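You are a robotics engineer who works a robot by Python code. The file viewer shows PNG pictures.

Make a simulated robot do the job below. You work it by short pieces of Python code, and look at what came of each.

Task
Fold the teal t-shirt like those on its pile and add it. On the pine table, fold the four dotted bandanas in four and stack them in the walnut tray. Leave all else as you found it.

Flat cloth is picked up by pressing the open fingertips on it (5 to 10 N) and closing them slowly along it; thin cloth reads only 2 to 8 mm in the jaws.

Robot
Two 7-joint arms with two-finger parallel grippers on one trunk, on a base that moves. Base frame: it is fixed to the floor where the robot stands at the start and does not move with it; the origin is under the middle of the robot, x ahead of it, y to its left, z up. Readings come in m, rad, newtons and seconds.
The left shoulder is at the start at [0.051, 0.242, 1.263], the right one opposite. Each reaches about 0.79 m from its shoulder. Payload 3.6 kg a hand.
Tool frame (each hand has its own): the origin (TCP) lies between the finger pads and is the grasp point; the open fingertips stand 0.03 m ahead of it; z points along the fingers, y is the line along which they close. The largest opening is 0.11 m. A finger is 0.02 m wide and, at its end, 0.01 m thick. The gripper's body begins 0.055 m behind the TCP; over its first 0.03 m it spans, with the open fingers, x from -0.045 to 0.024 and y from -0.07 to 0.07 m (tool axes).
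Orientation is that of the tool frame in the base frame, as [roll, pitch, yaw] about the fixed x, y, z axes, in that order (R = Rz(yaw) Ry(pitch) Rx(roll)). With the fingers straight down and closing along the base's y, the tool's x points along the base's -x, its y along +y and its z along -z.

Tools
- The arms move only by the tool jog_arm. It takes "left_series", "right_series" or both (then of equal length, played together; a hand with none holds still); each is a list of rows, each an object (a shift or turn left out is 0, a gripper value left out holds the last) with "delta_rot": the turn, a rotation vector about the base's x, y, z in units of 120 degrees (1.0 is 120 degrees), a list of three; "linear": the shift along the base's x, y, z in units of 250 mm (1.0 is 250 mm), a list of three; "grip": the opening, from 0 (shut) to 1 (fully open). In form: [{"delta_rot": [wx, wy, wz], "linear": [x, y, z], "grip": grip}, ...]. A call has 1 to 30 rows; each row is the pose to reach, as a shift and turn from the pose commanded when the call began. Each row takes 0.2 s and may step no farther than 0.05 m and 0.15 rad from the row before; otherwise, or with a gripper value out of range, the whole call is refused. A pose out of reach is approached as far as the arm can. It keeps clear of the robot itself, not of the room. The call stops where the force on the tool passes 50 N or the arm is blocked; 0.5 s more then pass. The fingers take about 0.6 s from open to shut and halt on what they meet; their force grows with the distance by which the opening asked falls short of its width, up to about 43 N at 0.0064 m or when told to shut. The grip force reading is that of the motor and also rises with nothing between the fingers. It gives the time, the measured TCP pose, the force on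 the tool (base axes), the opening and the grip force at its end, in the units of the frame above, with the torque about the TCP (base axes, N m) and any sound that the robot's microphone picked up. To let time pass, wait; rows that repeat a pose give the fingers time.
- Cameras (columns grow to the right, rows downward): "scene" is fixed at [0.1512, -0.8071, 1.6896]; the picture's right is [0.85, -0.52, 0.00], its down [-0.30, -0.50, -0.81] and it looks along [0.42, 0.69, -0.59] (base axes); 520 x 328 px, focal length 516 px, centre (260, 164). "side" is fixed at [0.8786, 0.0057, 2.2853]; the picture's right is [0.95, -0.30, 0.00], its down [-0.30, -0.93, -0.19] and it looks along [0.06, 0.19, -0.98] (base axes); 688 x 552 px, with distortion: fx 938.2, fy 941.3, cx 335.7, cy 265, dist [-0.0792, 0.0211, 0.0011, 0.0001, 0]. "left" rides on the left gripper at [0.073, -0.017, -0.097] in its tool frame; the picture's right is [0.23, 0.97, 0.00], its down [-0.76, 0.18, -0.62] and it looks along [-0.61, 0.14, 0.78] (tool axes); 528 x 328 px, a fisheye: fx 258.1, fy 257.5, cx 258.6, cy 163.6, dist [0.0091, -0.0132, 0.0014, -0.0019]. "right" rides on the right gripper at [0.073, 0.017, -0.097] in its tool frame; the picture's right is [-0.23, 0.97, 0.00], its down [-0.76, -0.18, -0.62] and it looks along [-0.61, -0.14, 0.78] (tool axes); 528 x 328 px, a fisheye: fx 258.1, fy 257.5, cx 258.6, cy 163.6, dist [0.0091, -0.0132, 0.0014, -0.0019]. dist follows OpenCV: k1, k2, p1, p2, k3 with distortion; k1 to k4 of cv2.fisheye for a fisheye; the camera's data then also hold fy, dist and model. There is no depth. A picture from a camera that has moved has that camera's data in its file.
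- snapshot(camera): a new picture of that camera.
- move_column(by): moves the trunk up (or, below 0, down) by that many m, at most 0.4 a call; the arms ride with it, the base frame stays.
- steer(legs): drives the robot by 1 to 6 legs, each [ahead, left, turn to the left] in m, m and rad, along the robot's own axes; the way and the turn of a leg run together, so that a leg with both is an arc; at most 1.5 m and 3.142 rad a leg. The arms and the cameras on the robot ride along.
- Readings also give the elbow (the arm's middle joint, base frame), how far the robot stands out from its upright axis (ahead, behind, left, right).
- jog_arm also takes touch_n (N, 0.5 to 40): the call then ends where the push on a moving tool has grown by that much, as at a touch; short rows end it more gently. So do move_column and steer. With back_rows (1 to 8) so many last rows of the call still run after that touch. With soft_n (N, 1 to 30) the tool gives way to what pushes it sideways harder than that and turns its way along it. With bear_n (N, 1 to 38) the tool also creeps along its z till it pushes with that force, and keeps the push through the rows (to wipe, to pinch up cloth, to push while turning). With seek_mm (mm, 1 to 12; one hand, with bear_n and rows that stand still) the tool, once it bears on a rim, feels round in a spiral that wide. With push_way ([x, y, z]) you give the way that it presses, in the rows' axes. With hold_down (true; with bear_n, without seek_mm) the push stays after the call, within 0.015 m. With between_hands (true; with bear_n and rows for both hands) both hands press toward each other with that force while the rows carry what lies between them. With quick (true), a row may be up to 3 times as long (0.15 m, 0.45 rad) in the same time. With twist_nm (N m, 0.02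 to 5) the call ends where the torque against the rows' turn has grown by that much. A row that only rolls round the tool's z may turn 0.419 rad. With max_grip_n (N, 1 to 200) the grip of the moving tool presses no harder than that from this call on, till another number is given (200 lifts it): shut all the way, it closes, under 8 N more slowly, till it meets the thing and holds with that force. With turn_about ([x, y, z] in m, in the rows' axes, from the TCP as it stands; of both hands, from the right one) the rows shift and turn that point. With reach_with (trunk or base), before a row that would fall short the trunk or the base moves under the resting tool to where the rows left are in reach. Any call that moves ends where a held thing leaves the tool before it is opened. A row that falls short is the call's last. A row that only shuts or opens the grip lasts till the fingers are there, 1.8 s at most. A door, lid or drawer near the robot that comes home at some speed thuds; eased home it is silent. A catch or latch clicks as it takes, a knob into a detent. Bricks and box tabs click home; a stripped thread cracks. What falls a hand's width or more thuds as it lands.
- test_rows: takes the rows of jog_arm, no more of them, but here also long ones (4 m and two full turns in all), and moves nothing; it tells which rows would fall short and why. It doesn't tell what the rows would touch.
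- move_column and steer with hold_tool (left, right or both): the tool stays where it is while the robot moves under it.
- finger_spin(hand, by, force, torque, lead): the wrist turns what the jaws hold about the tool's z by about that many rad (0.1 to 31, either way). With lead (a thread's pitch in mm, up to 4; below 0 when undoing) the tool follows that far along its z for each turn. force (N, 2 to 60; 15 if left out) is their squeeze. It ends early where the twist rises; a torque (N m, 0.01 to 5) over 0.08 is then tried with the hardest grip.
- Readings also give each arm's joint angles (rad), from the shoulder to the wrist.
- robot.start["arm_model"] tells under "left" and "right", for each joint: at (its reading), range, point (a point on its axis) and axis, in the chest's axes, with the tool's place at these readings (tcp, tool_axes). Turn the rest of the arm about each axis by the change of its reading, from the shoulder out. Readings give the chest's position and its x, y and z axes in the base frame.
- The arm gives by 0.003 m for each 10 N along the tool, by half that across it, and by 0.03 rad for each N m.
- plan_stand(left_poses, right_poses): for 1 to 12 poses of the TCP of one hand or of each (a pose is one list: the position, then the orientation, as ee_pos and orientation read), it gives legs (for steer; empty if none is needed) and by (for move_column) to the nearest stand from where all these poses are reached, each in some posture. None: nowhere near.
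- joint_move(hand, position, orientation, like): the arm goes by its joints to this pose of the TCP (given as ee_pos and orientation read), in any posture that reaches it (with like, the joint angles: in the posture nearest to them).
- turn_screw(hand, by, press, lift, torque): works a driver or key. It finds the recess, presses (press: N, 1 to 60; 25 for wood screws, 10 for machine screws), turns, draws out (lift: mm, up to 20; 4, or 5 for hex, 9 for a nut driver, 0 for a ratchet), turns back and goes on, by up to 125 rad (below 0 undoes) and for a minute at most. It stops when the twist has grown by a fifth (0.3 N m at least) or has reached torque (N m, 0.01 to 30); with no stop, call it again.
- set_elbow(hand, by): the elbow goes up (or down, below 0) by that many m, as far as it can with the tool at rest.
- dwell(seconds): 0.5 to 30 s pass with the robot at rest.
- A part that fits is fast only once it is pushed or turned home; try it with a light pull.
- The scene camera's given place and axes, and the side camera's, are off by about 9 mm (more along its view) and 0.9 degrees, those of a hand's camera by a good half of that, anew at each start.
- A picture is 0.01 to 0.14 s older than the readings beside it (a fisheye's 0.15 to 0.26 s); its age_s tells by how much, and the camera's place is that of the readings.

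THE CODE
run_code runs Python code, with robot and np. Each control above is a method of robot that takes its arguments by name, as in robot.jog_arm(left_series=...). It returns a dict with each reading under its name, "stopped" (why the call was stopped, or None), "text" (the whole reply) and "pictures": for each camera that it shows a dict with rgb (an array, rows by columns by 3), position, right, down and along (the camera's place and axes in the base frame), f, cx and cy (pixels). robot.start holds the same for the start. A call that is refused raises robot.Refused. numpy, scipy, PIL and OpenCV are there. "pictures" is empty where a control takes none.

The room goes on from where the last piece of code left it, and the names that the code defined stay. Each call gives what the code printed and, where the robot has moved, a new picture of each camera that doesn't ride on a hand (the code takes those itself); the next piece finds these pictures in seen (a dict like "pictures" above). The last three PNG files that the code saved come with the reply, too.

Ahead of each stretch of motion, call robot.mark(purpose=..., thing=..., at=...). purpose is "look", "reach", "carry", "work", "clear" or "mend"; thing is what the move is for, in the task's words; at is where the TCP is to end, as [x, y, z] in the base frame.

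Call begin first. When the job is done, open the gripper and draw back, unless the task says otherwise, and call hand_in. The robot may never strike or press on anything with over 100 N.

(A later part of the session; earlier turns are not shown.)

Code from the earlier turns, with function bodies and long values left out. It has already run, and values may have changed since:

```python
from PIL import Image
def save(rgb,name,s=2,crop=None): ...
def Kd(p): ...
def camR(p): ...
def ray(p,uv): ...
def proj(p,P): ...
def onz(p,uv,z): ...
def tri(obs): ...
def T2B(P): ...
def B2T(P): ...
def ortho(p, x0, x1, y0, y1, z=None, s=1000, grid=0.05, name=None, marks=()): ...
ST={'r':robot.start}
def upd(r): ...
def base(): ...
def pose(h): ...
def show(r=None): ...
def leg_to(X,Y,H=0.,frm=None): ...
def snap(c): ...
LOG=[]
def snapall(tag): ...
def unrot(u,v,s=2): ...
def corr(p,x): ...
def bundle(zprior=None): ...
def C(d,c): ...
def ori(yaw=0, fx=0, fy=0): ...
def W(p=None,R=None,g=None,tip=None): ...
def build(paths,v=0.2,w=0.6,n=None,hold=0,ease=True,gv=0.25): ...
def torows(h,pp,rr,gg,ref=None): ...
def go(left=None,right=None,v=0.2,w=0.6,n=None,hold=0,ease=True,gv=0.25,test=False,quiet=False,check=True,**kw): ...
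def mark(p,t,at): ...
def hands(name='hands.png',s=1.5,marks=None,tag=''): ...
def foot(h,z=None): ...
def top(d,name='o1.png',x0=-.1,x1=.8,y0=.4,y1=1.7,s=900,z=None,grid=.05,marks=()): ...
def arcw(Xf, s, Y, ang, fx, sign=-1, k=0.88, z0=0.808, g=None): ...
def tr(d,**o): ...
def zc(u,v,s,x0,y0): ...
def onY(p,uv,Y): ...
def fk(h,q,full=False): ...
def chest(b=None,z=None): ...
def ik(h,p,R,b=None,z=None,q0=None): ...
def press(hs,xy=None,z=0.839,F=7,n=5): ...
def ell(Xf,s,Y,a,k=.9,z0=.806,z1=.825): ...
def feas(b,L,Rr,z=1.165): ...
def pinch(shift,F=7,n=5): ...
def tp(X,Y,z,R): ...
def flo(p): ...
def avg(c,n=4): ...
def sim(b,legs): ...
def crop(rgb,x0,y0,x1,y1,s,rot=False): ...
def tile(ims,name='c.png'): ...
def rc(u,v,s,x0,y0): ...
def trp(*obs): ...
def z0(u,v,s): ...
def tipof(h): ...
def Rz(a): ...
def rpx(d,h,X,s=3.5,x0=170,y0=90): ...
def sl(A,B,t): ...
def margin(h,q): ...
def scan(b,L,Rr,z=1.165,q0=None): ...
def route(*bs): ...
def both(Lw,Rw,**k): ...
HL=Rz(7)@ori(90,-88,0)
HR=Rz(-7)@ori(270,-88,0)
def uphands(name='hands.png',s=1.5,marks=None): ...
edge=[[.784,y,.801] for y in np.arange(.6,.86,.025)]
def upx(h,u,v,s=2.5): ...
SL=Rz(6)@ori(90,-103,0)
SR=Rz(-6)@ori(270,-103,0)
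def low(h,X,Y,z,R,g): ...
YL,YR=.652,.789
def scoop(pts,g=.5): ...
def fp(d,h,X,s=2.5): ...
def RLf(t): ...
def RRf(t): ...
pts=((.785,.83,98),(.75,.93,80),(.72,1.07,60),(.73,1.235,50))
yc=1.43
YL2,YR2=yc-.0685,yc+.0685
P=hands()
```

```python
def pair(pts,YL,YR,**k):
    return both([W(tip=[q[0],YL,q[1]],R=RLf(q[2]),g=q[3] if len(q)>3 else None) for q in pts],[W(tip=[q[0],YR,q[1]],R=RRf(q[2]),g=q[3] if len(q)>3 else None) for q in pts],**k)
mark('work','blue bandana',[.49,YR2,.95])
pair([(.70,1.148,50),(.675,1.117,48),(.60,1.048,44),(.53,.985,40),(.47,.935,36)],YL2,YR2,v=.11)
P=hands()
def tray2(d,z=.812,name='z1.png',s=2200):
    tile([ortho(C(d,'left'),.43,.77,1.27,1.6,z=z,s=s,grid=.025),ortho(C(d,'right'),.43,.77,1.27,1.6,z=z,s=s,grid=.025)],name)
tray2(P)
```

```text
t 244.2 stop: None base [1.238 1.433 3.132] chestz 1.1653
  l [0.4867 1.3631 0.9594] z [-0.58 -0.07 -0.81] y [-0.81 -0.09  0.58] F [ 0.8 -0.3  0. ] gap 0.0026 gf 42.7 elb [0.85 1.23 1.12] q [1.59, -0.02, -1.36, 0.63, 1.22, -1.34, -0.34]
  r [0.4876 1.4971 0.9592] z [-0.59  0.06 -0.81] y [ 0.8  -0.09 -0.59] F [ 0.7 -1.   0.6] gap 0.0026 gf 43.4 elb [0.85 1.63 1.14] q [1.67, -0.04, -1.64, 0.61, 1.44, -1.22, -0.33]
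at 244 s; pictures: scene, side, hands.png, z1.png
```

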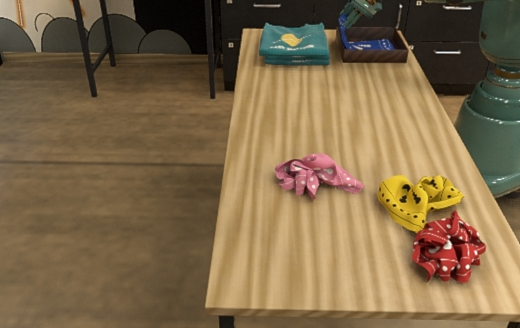

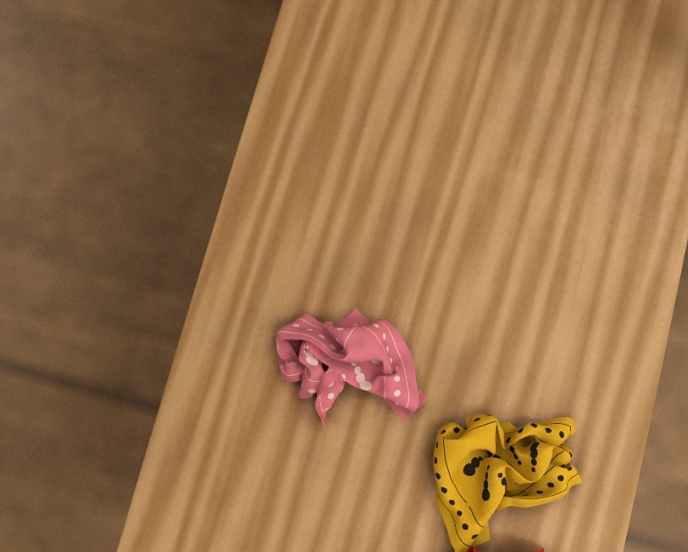

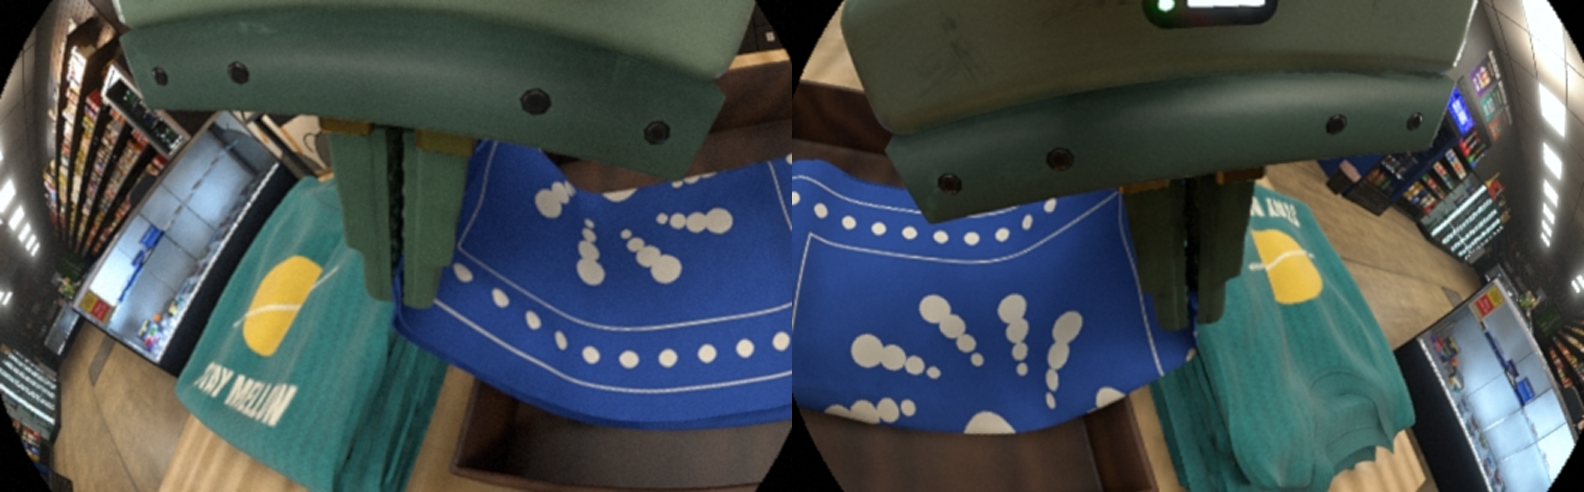

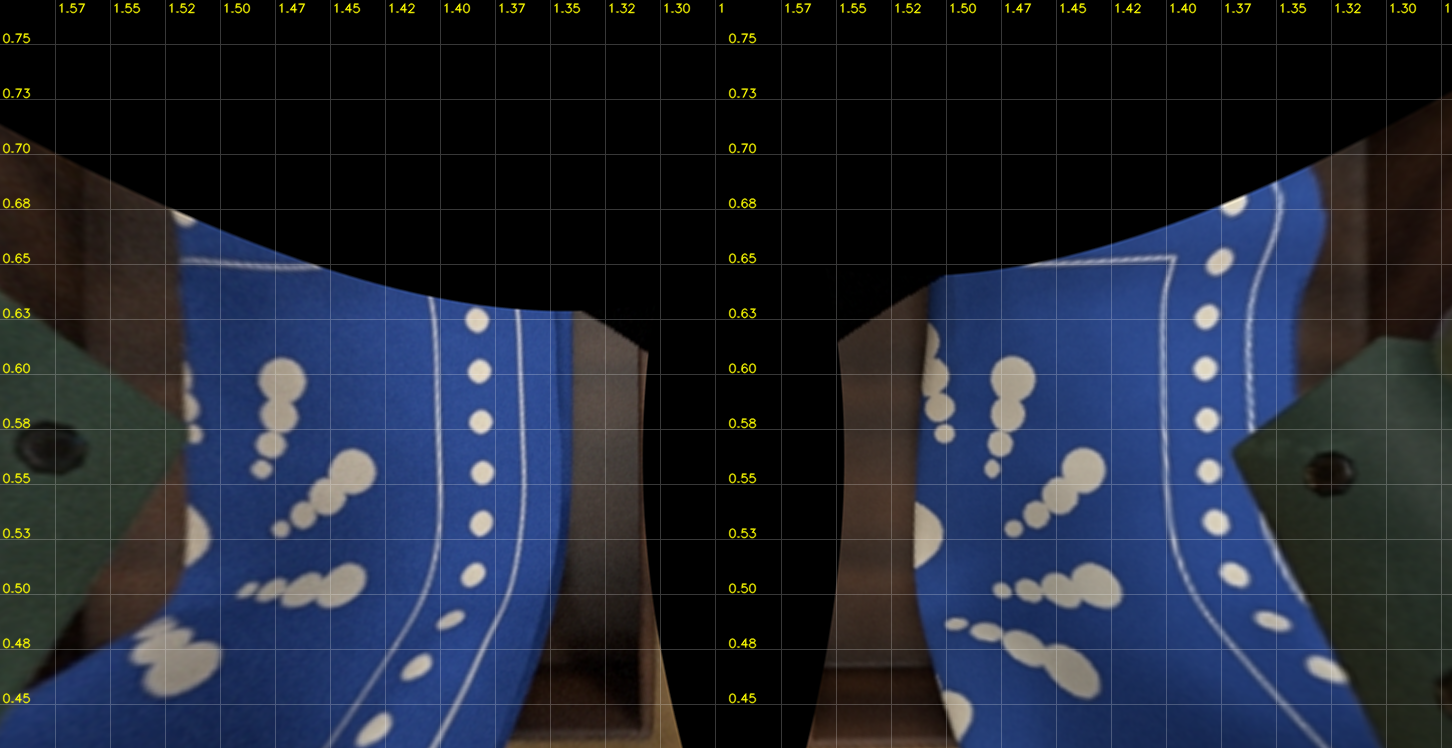

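```python
mark('work','blue bandana',[.69,YR2,.875])
pair([(.53,.953,40),(.605,.925,44),(.655,.88,45),(.672,.853,45)],YL2-.002,YR2-.002,v=.11)
P=hands(); tray2(P)
```

```text
t 247.4 stop: None base [1.238 1.433 3.132] chestz 1.1645
  l [0.6938 1.3617 0.8747] z [-0.7  -0.07 -0.71] y [-0.71 -0.07  0.7 ] F [ 0.8 -0.3 -0.2] gap 0.0026 gf 43.0 elb [0.88 1.09 1.04] q [1.34, 0.41, -1.61, 1.86, 0.96, -1.84, 0.65]
  r [0.6941 1.4939 0.8745] z [-0.7   0.07 -0.71] y [ 0.71 -0.07 -0.7 ] F [ 0.8 -0.8  0.6] gap 0.0026 gf 43.3 elb [0.86 1.75 1.12] q [1.63, 0.33, -1.94, 1.84, 1.05, -1.66, 0.83]
at 248 s; pictures: scene, side, hands.png, z1.png
```

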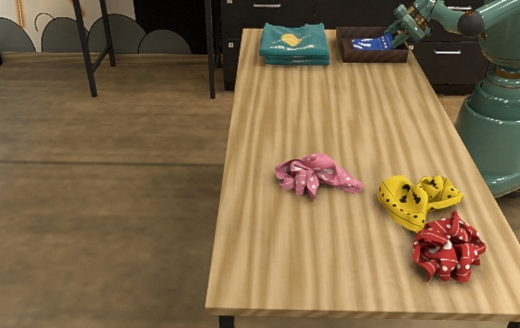

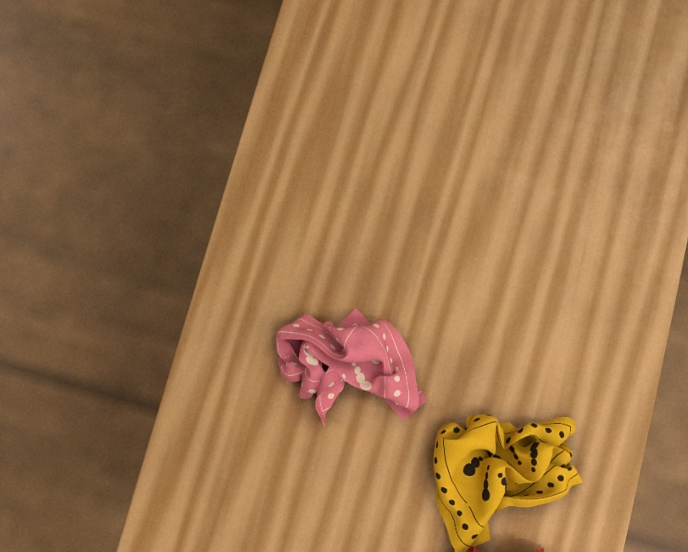

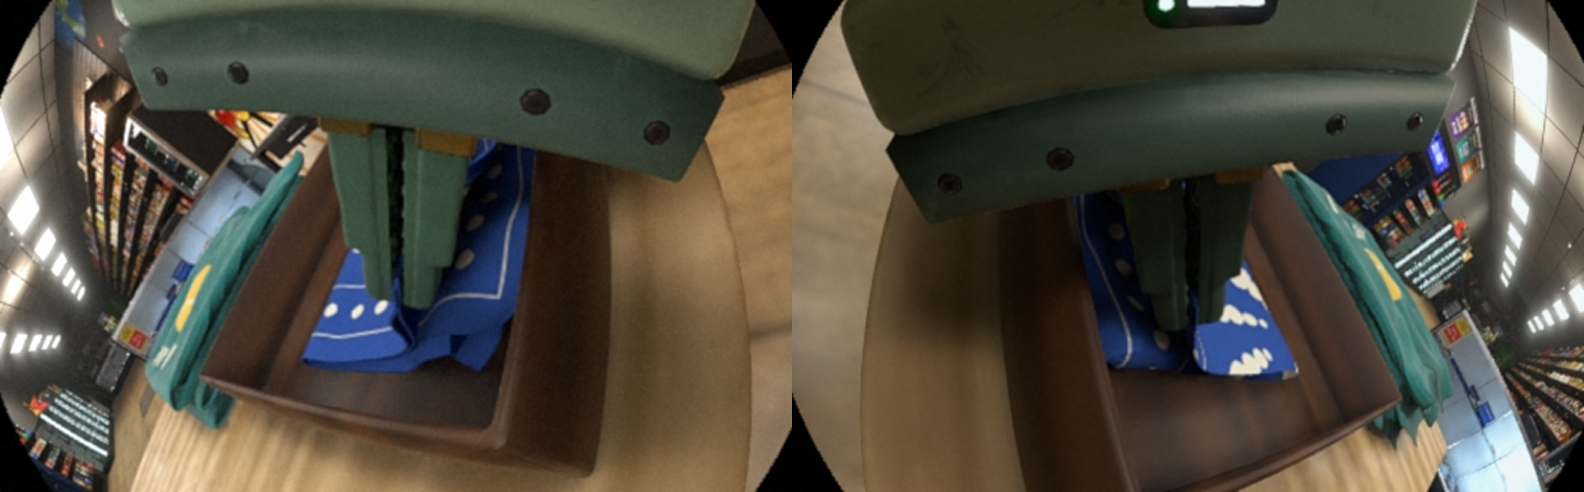

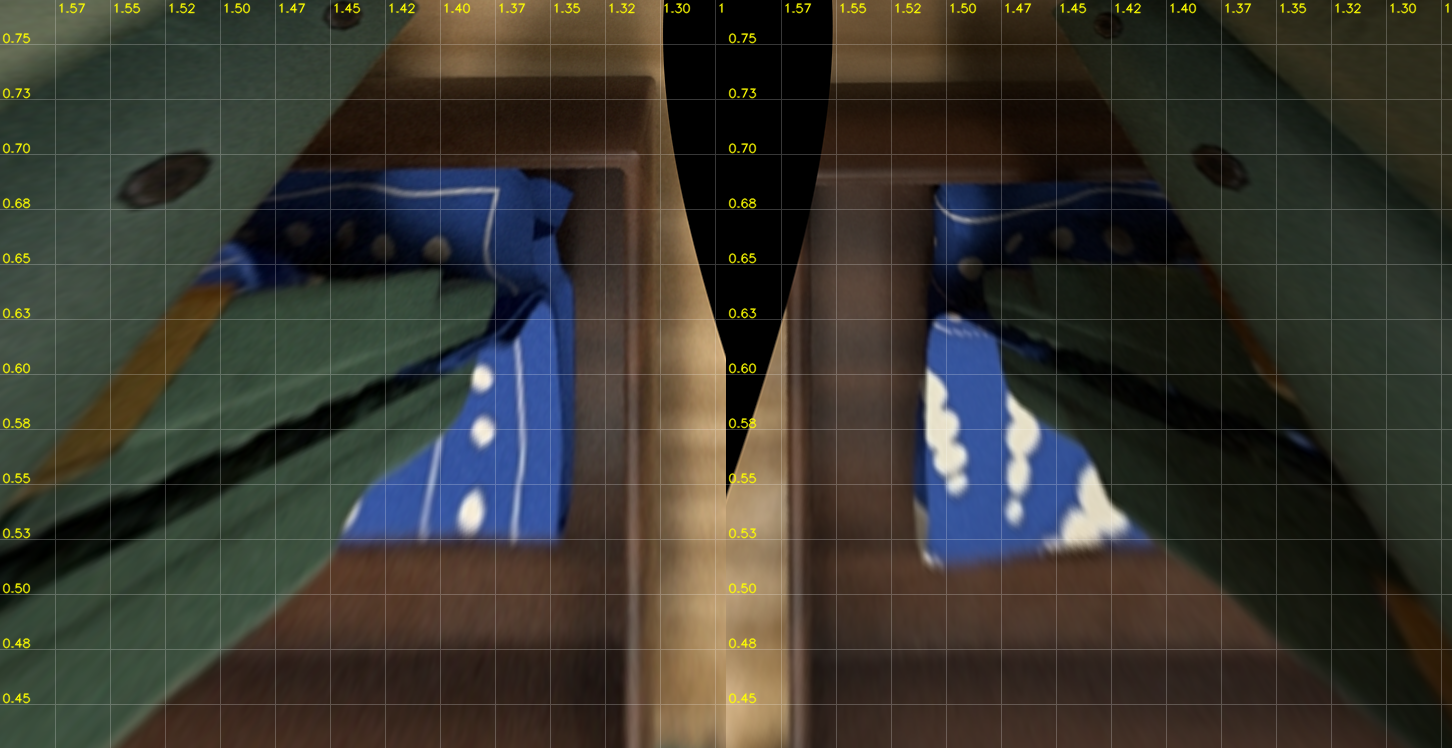

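```python
mark('clear','blue bandana',[.76,YR2,.97])
pair([(.678,.85,45,0),(.675,.854,45,.12),(.70,.879,45,.12),(.72,.91,40,.2),(.66,1.0,15,.45)],YL2-.002,YR2-.002,v=.1,gv=.08)
P=hands(); tray2(P)
```

```text
t 250.7 stop: None base [1.238 1.433 3.132] chestz 1.1644
  l [0.6675 1.361  1.029 ] z [-0.26 -0.03 -0.96] y [-0.96 -0.1   0.26] F [ 0.9 -0.   0.2] gap 0.0505 gf 0.0 elb [0.85 1.12 1.14] q [1.65, 0.32, -1.28, 1.53, 1.97, -2.18, 0.44]
  r [0.6675 1.4955 1.0299] z [-0.26  0.03 -0.97] y [ 0.96 -0.1  -0.26] F [ 0.7 -0.4  0.5] gap 0.0502 gf 0.1 elb [0.86 1.74 1.21] q [1.9, 0.32, -1.63, 1.5, 2.04, -1.81, 0.28]
at 251 s; pictures: scene, side, hands.png, z1.png
```

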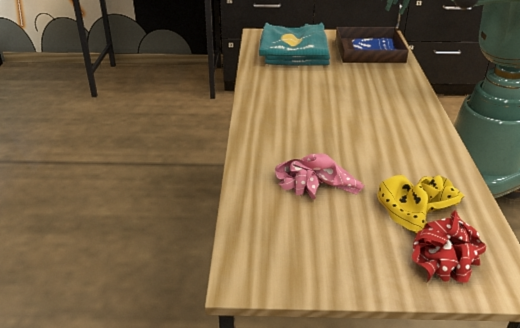

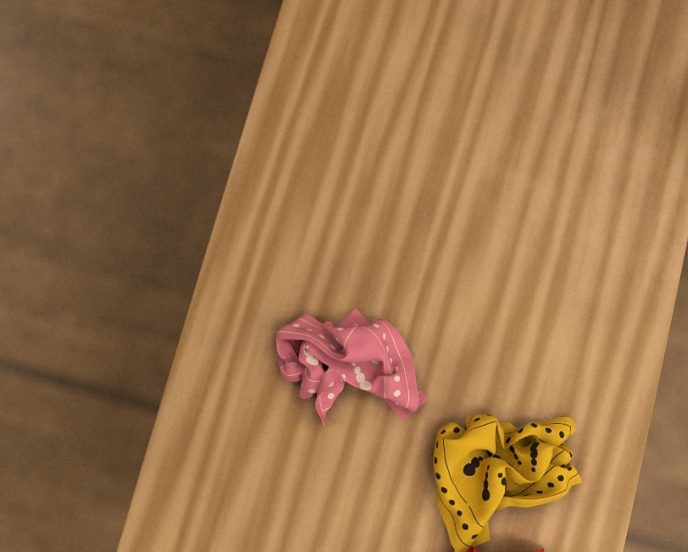

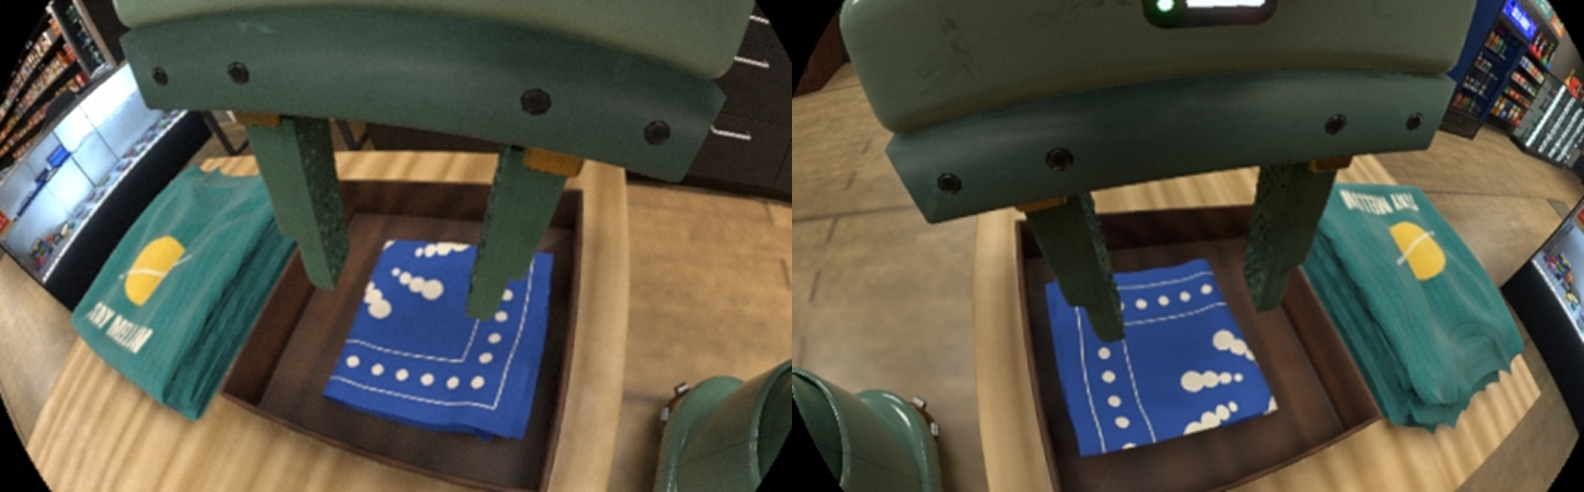

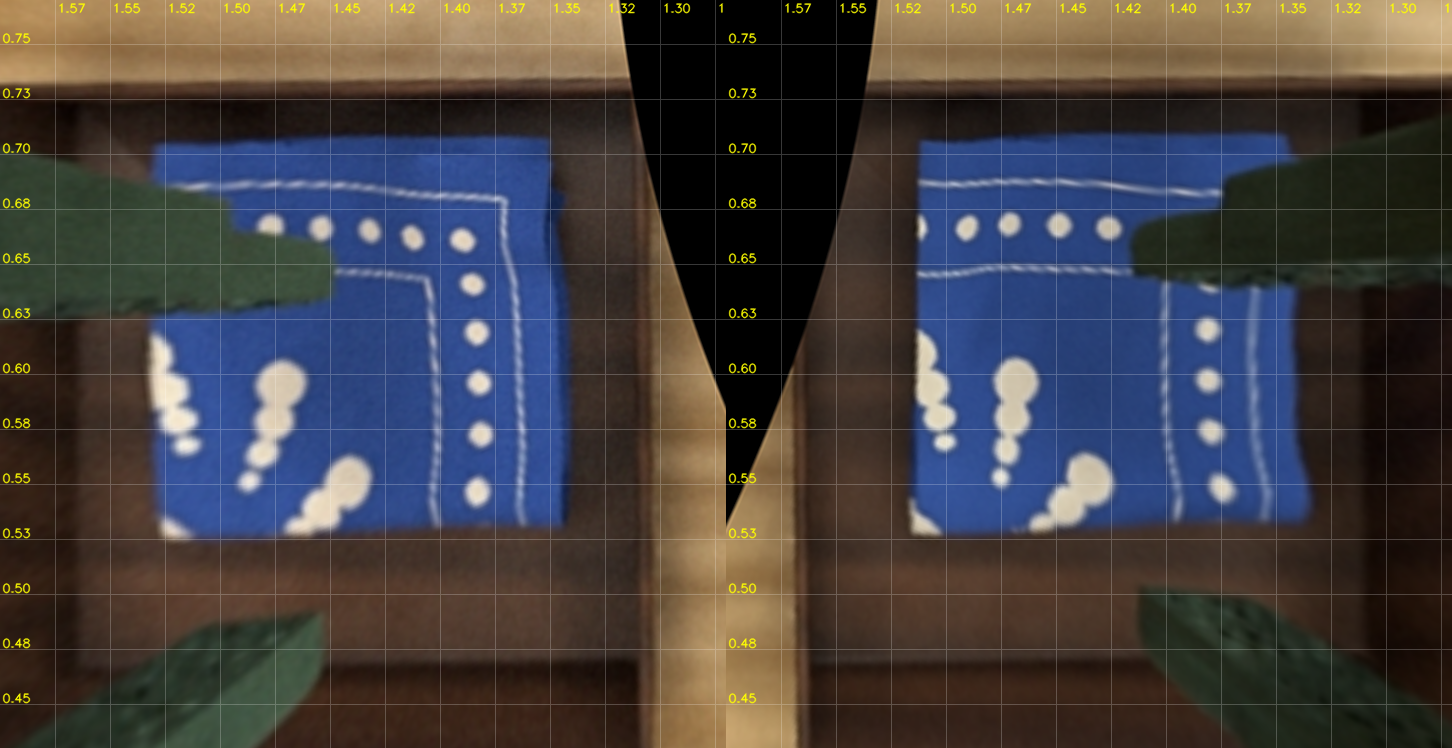

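```python
show()
```

```text
t 250.7 stop: None base [1.238 1.433 3.132] chestz 1.1644
  l [0.6675 1.361  1.029 ] z [-0.26 -0.03 -0.96] y [-0.96 -0.1   0.26] F [ 0.9 -0.   0.2] gap 0.0505 gf 0.0 elb [0.85 1.12 1.14] q [1.65, 0.32, -1.28, 1.53, 1.97, -2.18, 0.44]
  r [0.6675 1.4955 1.0299] z [-0.26  0.03 -0.97] y [ 0.96 -0.1  -0.26] F [ 0.7 -0.4  0.5] gap 0.0502 gf 0.1 elb [0.86 1.74 1.21] q [1.9, 0.32, -1.63, 1.5, 2.04, -1.81, 0.28]
at 251 s; pictures: none, as the robot has not moved
```

```python
A={c:avg(c,6) for c in('side','scene')}
print(A['side']['rgb'].shape)
Image.fromarray(crop(A['side']['rgb'],250,280,688,552,3.5)).save('z1.png')
Image.fromarray(crop(A['scene']['rgb'],0,0,520,328,3)).save('z2.png')
Image.fromarray(crop(A['side']['rgb'],0,0,688,552,2)).save('z3.png')
print(SL,SR,HL,HR)
```

```text
(552, 688, 3)
[[ 1.04528463e-01  2.23718749e-01 -9.69032364e-01]
 [-9.94521895e-01  2.35137880e-02 -1.01849406e-01]
 [ 2.16353616e-16  9.74370065e-01  2.24951054e-01]] [[ 1.04528463e-01 -2.23718749e-01 -9.69032364e-01]
 [ 9.94521895e-01  2.35137880e-02  1.01849406e-01]
 [-2.16353616e-16 -9.74370065e-01  2.24951054e-01]] [[ 1.21869343e-01 -3.46393611e-02 -9.91941519e-01]
 [-9.92546152e-01 -4.25317875e-03 -1.21795104e-01]
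 [ 2.21909341e-16  9.99390827e-01 -3.48994967e-02]] [[ 1.21869343e-01  3.46393611e-02 -9.91941519e-01]
 [ 9.92546152e-01 -4.25317875e-03  1.21795104e-01]
 [-2.21909341e-16 -9.99390827e-01 -3.48994967e-02]]
at 251 s; pictures: z1.png, z2.png, z3.png
```

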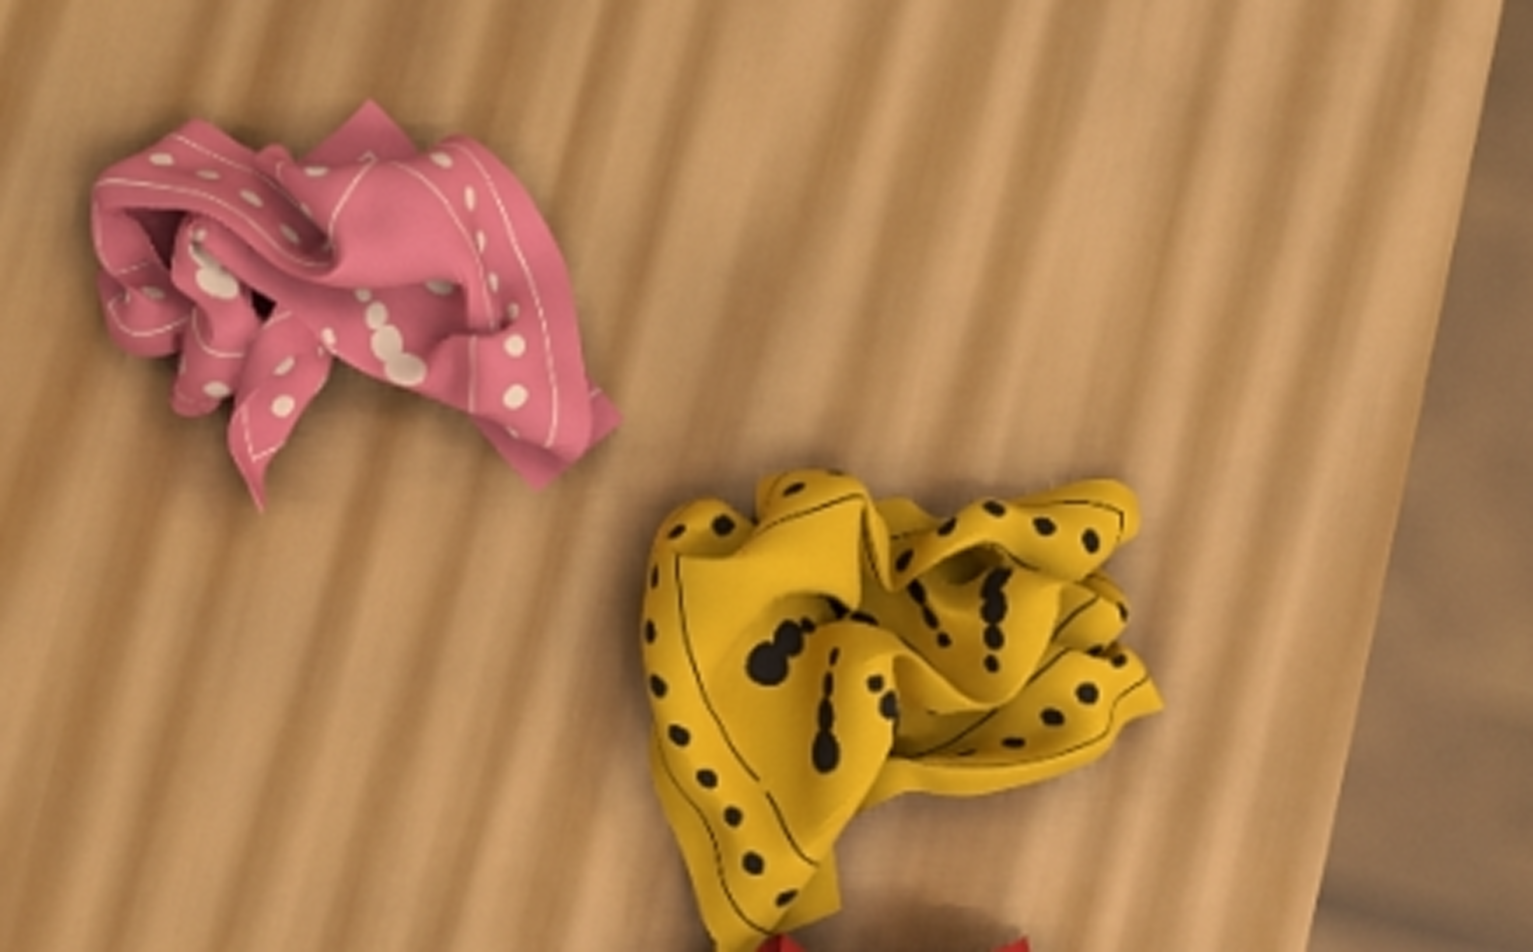

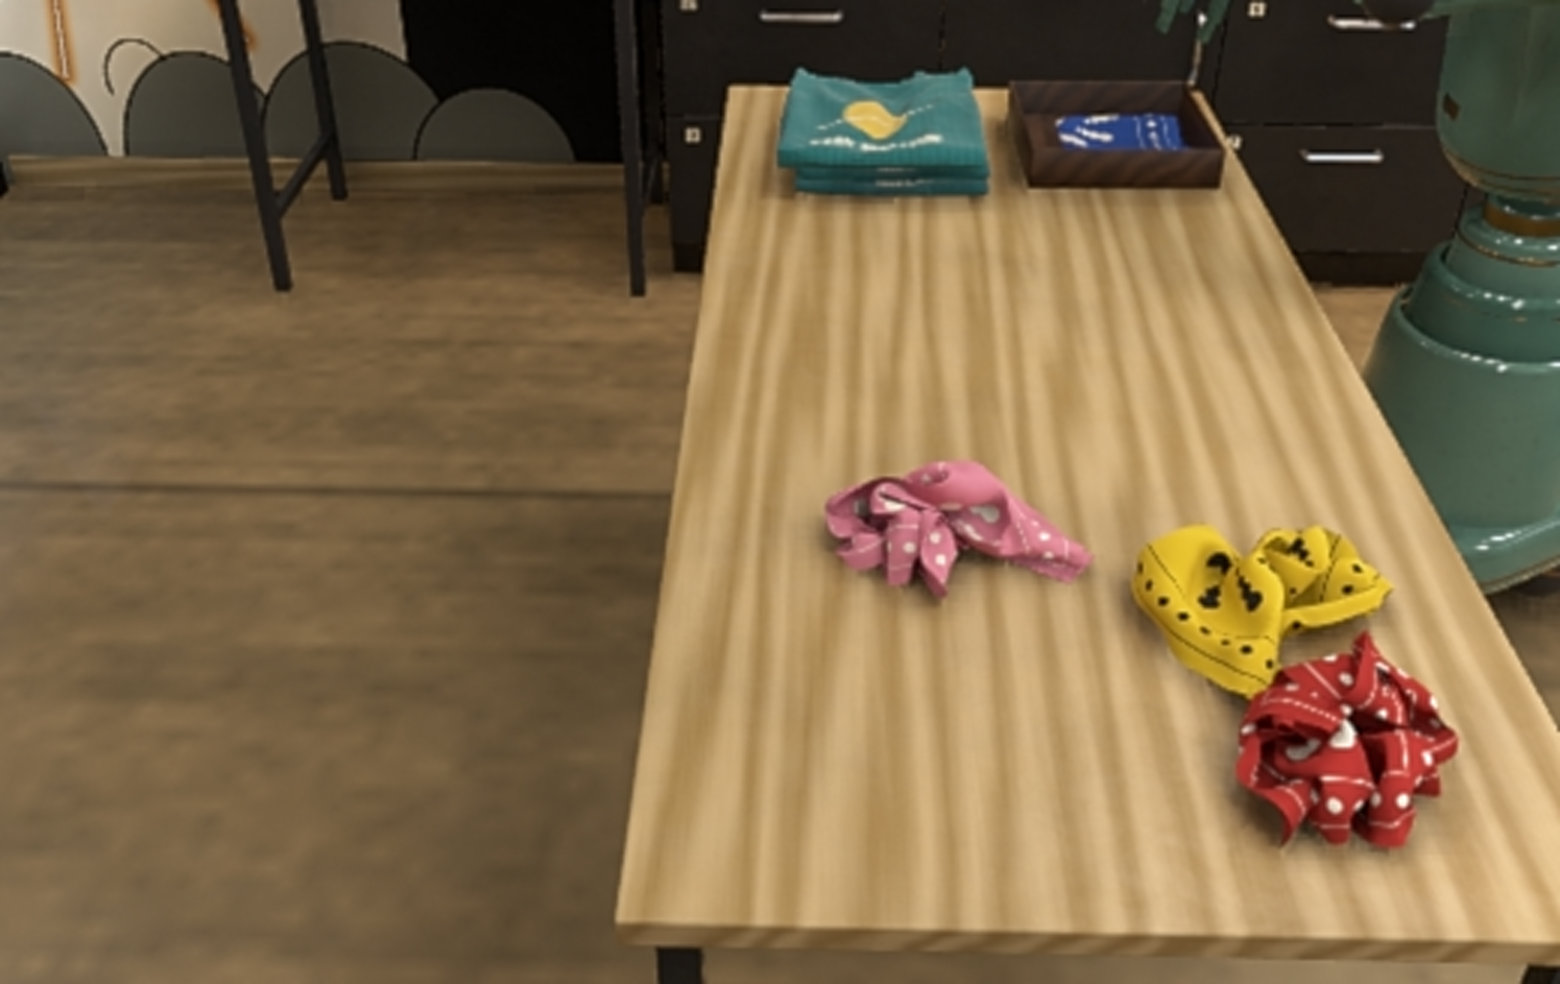

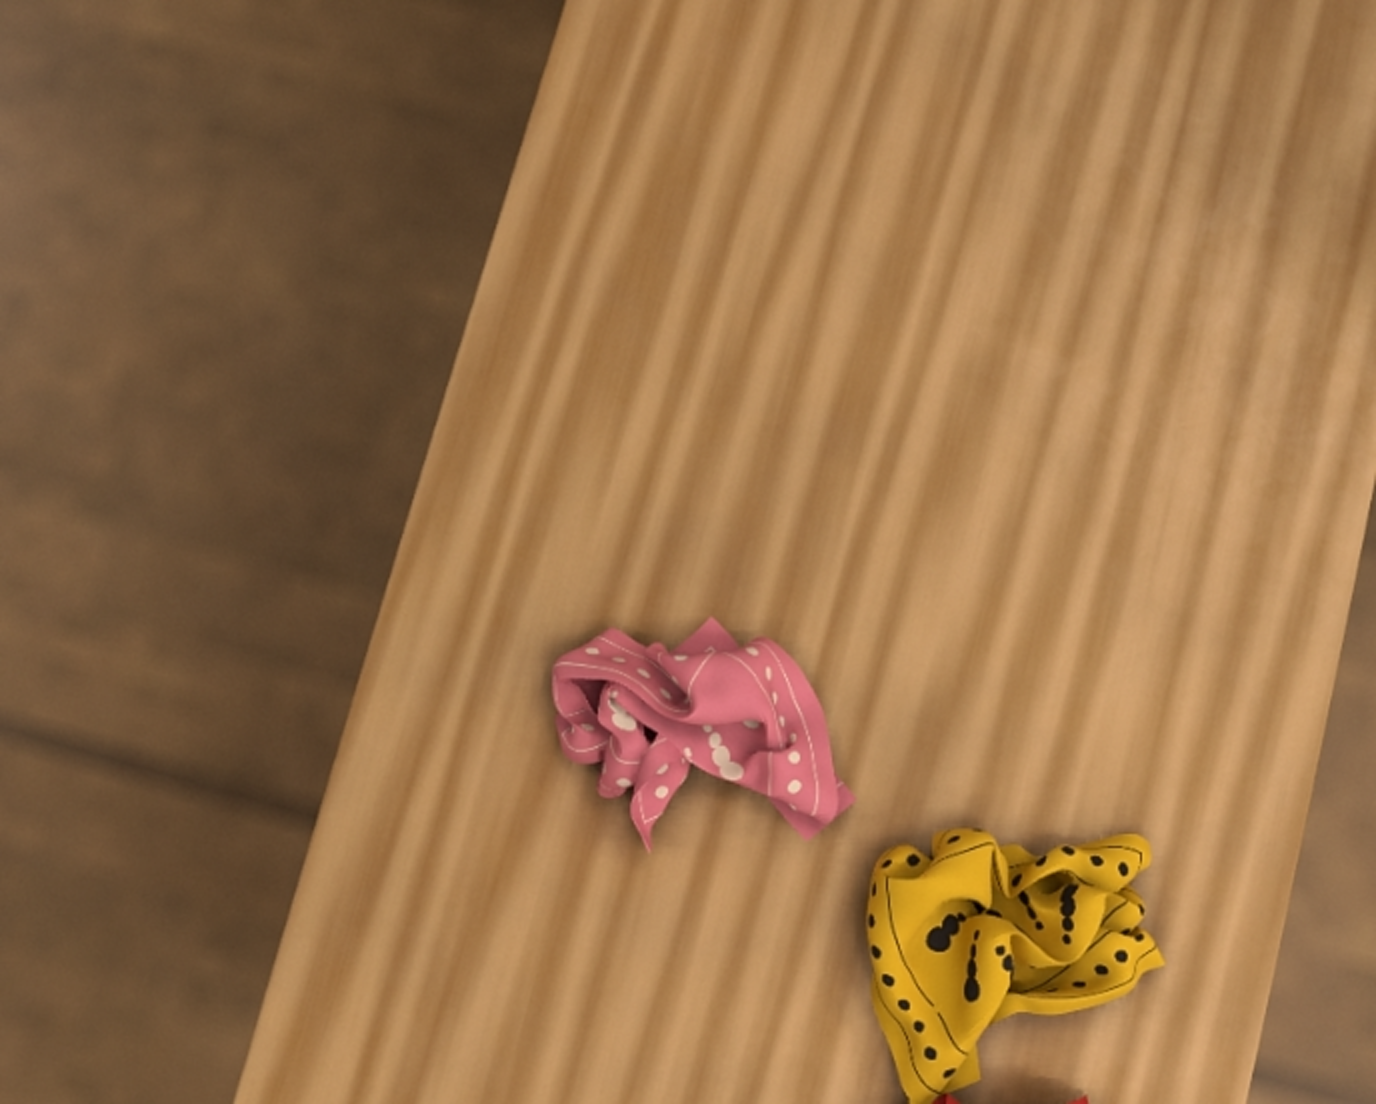

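```python
A={c:avg(c,10) for c in('side','scene')}
tile([crop(A['side']['rgb'],270,295,440,440,6),crop(A['scene']['rgb'],270,145,370,210,9)],'z1.png')
tile([crop(A['side']['rgb'],425,405,590,552,5),crop(A['scene']['rgb'],370,165,495,290,8)],'z2.png')
for c in A: print(c,B2T(C(A,c)['position']))
print(len(LOG),[(i,d['tag'],round(d['r']['time'],0) if 'time' in d['r'] else None) for i,d in enumerate(LOG)][-45:])
print(list(ST['r'].keys()))
```

```text
side [0.31570332 0.33362598 2.2982739 ]
scene [ 0.14180585 -0.73985776  1.6898479 ]
51 [(6, '', None), (7, '', None), (8, '', None), (9, '', None), (10, '', None), (11, '', None), (12, '', None), (13, '', None), (14, '', None), (15, '', None), (16, '', None), (17, '', None), (18, '', None), (19, '', None), (20, '', None), (21, '', None), (22, '', None), (23, '', None), (24, '', None), (25, '', None), (26, '', None), (27, '', None), (28, '', None), (29, '', None), (30, '', None), (31, '', None), (32, '', None), (33, '', None), (34, '', None), (35, '', None), (36, '', None), (37, '', None), (38, '', None), (39, '', None), (40, '', None), (41, '', None), (42, '', None), (43, '', None), (44, '', None), (45, '', None), (46, '', None), (47, '', None), (48, '', None), (49, '', None), (50, '', None)]
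['stopped', 'text', 'time_s', 'left_ee_pos', 'left_orientation', 'left_contact_force', 'left_moment', 'left_finger_gap', 'left_gripper_force', 'left_joint angles', 'left_elbow', 'right_ee_pos', 'right_orientation', 'right_contact_force', 'right_moment', 'right_finger_gap', 'right_gripper_force', 'right_joint angles', 'right_elbow', "left joints allow a turn about the tool's z of", "right joints allow a turn about the tool's z of", 'trunk travel left (down, up)', 'robot x, y, heading', 'stands out', 'chest position', 'chest axes', 'pictures']
at 251 s; pictures: z1.png, z2.png
```

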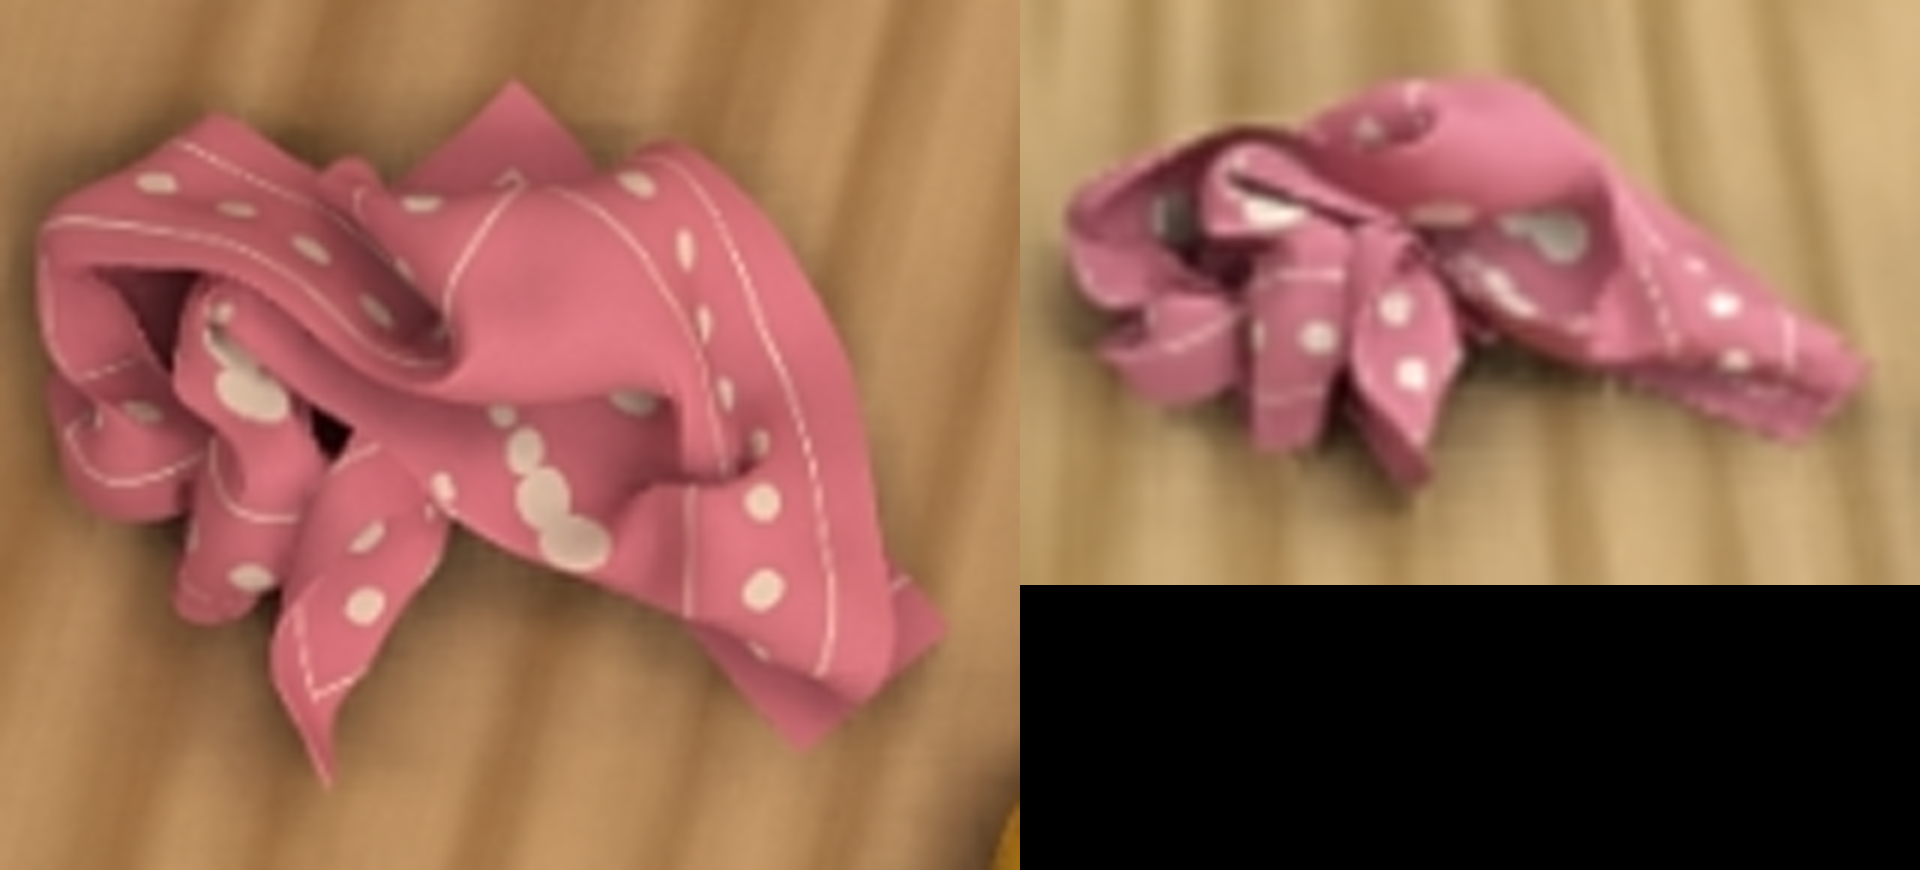

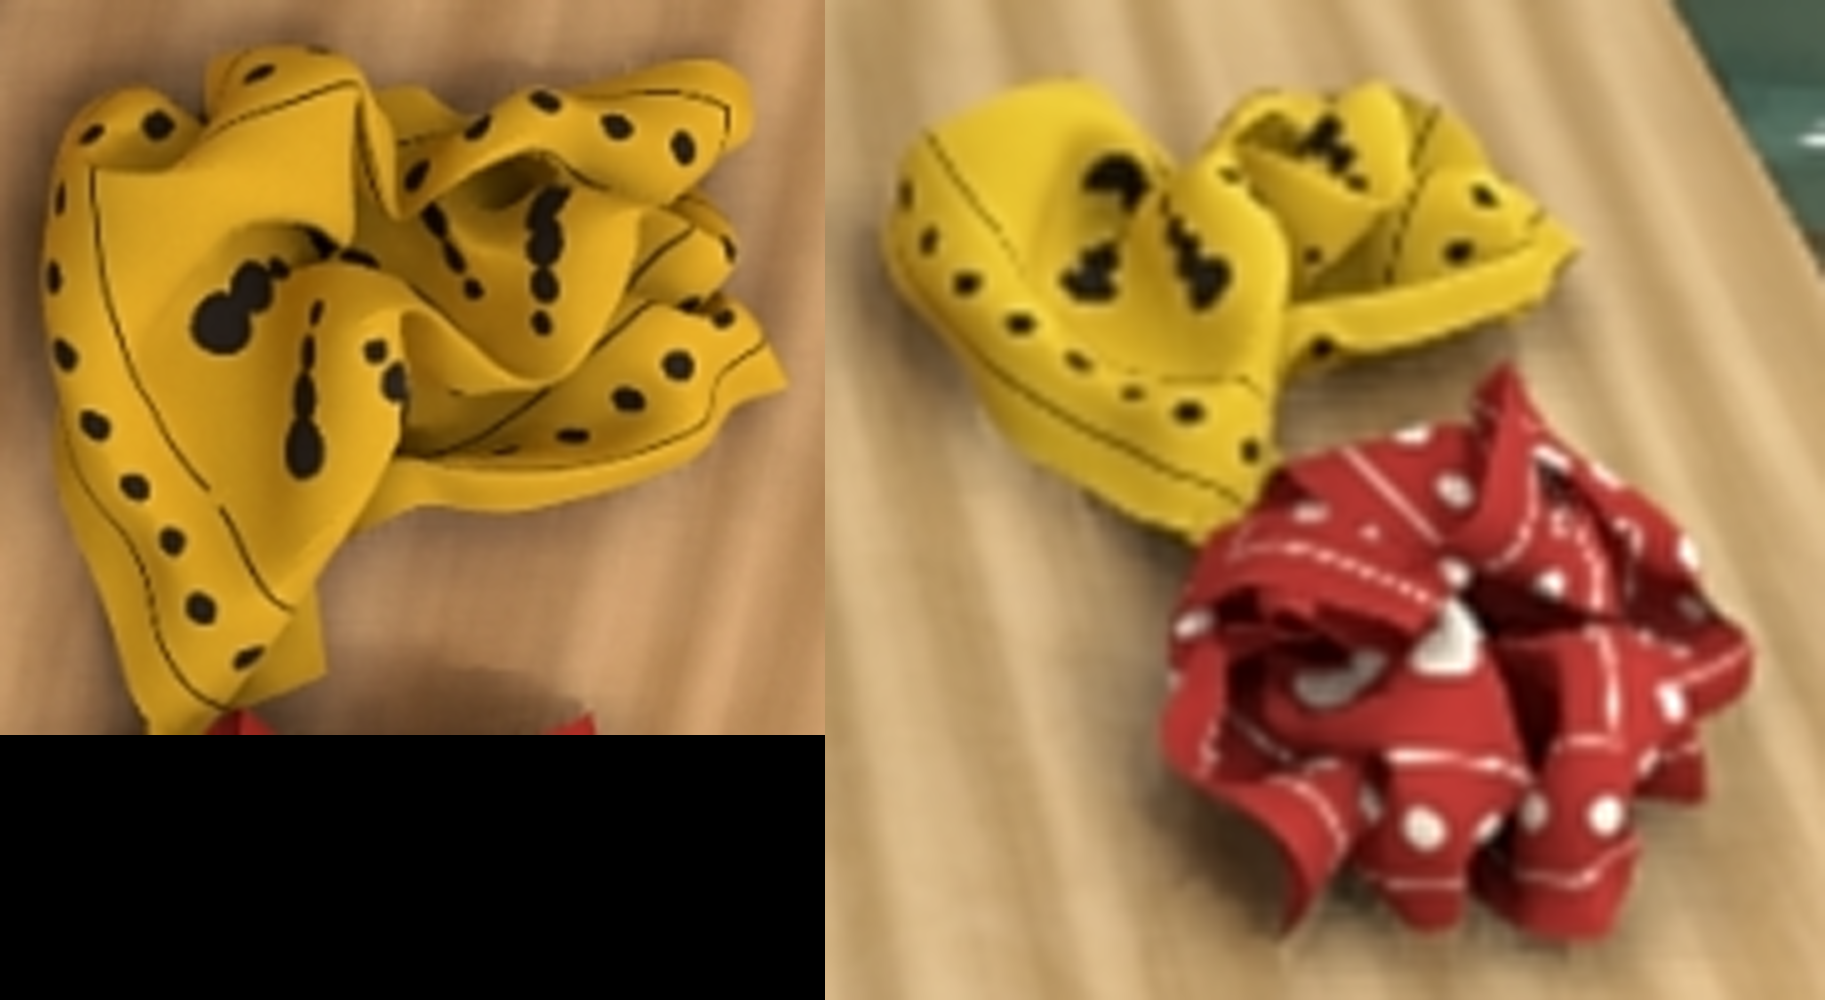

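```python
s1=lambda u,v: zc(u,v,6,270,295); c1=lambda u,v: zc(u-1020,v,9,270,145)
for n,a,b in [('tip',(329,785),(1420,492)),('linecorner',(316,697),(1422,445)),('dot1',(365,605),(1410,372)),('dot2',(367,537),(1395,308)),('lbulge',(273,660),(1352,385)),('rbulge',(440,550),(1462,355)),('innerline',(355,452),(1385,228))]:
    print(n,end=' '); tr(A,side=s1(*a),scene=c1(*b))
s2=lambda u,v: zc(u,v,5,425,405); c2=lambda u,v: zc(u-825,v,8,370,165)
for n,a,b in [('ytip',(789,386),(1583,246)),('yline',(765,343),(1545,208)),('ydot',(678,365),(1483,194)),('rtip',(594,714),(1510,362))]:
    print(n,end=' '); tr(A,side=s2(*a),scene=c2(*b))
for u,v in[(738,108),(326,673)]:
    for z in(.803,.83,.86): print(B2T(onz(C(A,'side'),s2(u,v),z)[0]).round(3),end=' ')
    print()
for i,d in enumerate(LOG): print(i,round(d['r']['time_s']),B2T(d['r']['left_ee_pos']).round(2),B2T(d['r']['right_ee_pos']).round(2))
```

```text
tip [0.282 0.362 0.81 ] [array([-1.6, -0.7]), array([1. , 0.1])]
linecorner [0.279 0.382 0.813] [array([1.6, 0.7]), array([-1. , -0.1])]
dot1 [0.281 0.408 0.82 ] [array([-0.9, -0.4]), array([0.6, 0.1])]
dot2 [0.277 0.425 0.832] [array([-1.1, -0.5]), array([0.6, 0.1])]
lbulge [0.261 0.388 0.83 ] [array([-1.1, -0.5]), array([0.7, 0.1])]
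rbulge [0.297 0.427 0.813] [array([-0., -0.]), array([0., 0.])]
innerline [0.271 0.443 0.85 ] [array([0.5, 0.2]), array([-0.3, -0. ])]
ytip [0.694 0.381 0.815] [array([-0.8, -0.4]), array([0.5, 0. ])]
yline [0.682 0.391 0.824] [array([-0.6, -0.4]), array([0.4, 0. ])]
ydot [0.653 0.378 0.84 ] [array([-0.7, -0.4]), array([0.5, 0. ])]
rtip [0.639 0.274 0.852] [array([-6.5, -3.8]), array([4.6, 0. ])]
[0.664 0.461 0.803] [0.657 0.458 0.83 ] [0.65  0.456 0.86 ] 
[0.578 0.259 0.803] [0.573 0.261 0.83 ] [0.568 0.262 0.86 ] 
0 6 [0.15 1.26 1.06] [0.11 0.72 0.92]
1 9 [0.18 1.2  0.85] [0.07 0.73 0.85]
2 14 [0.18 1.17 0.83] [0.07 0.73 0.83]
3 16 [0.03 1.17 0.85] [-0.08  0.73  0.86]
4 24 [0.13 1.17 0.92] [0.15 0.72 1.01]
5 28 [0.22 1.17 0.85] [0.32 0.72 0.87]
6 30 [0.13 1.17 0.91] [0.14 0.72 0.99]
7 32 [0.09 1.17 0.9 ] [0.03 0.72 0.99]
8 35 [0.17 1.17 0.88] [0.26 0.72 0.89]
9 38 [0.26 1.18 0.9 ] [0.35 0.72 0.92]
10 43 [0.29 1.21 0.9 ] [0.43 0.72 0.9 ]
11 48 [0.48 1.21 0.86] [0.58 0.73 0.86]
12 52 [0.46 1.21 0.83] [0.57 0.72 0.83]
13 56 [0.34 1.21 0.85] [0.27 0.72 0.89]
14 61 [0.25 1.2  0.91] [0.18 0.73 0.92]
15 69 [0.15 1.2  0.86] [0.39 1.2  0.86]
16 75 [0.15 1.33 0.98] [0.39 1.33 0.98]
17 79 [0.15 1.53 0.88] [0.39 1.54 0.88]
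18 84 [0.15 1.51 0.95] [0.39 1.52 0.95]
19 88 [0.15 0.93 0.86] [0.38 0.94 0.86]
20 97 [0.15 1.25 1.16] [0.38 1.25 1.16]
21 112 [0.15 1.55 0.92] [0.38 1.53 0.92]
22 114 [0.14 1.58 0.9 ] [0.38 1.56 0.9 ]
23 118 [0.15 1.58 0.99] [0.37 1.55 0.99]
24 131 [0.13 0.06 0.99] [0.28 0.23 0.99]
25 136 [0.23 0.27 0.96] [0.56 0.13 1.02]
26 138 [0.23 0.22 0.88] [0.56 0.13 1.02]
27 141 [0.22 0.21 0.87] [0.56 0.13 1.02]
28 143 [0.23 0.2  1.1 ] [0.56 0.13 1.02]
29 148 [0.27 0.19 1.51] [0.56 0.13 1.02]
30 154 [0.27 0.19 1.51] [0.47 0.23 1.18]
31 157 [0.24 0.25 1.51] [0.44 0.2  1.22]
32 160 [0.24 0.25 1.51] [0.33 0.18 1.23]
33 164 [0.24 0.25 1.51] [0.3  0.19 1.24]
34 168 [0.25 0.18 1.33] [0.51 0.18 1.33]
35 182 [0.65 0.57 1.33] [0.83 0.77 1.33]
36 185 [0.53 0.56 1.17] [0.8  0.56 1.18]
37 190 [0.55 0.88 0.91] [0.8  0.89 0.92]
38 194 [0.51 0.71 0.86] [0.8  0.67 0.87]
39 198 [0.44 0.61 0.92] [0.8  0.61 0.92]
40 204 [0.55 0.76 0.88] [0.76 0.67 0.83]
41 209 [0.45 0.65 0.89] [0.76 0.67 0.83]
42 210 [0.45 0.65 0.89] [0.78 0.67 0.83]
43 221 [0.87 0.65 0.8 ] [0.87 0.79 0.8 ]
44 223 [0.82 0.66 0.78] [0.82 0.79 0.78]
45 225 [0.83 0.65 0.82] [0.83 0.78 0.82]
46 230 [0.75 0.66 1.25] [0.75 0.79 1.25]
47 239 [0.71 1.37 1.18] [0.71 1.5  1.18]
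48 244 [0.49 1.36 0.96] [0.49 1.5  0.96]
49 247 [0.69 1.36 0.87] [0.69 1.49 0.87]
50 251 [0.67 1.36 1.03] [0.67 1.5  1.03]
at 251 s; pictures: none, as the robot has not moved
```

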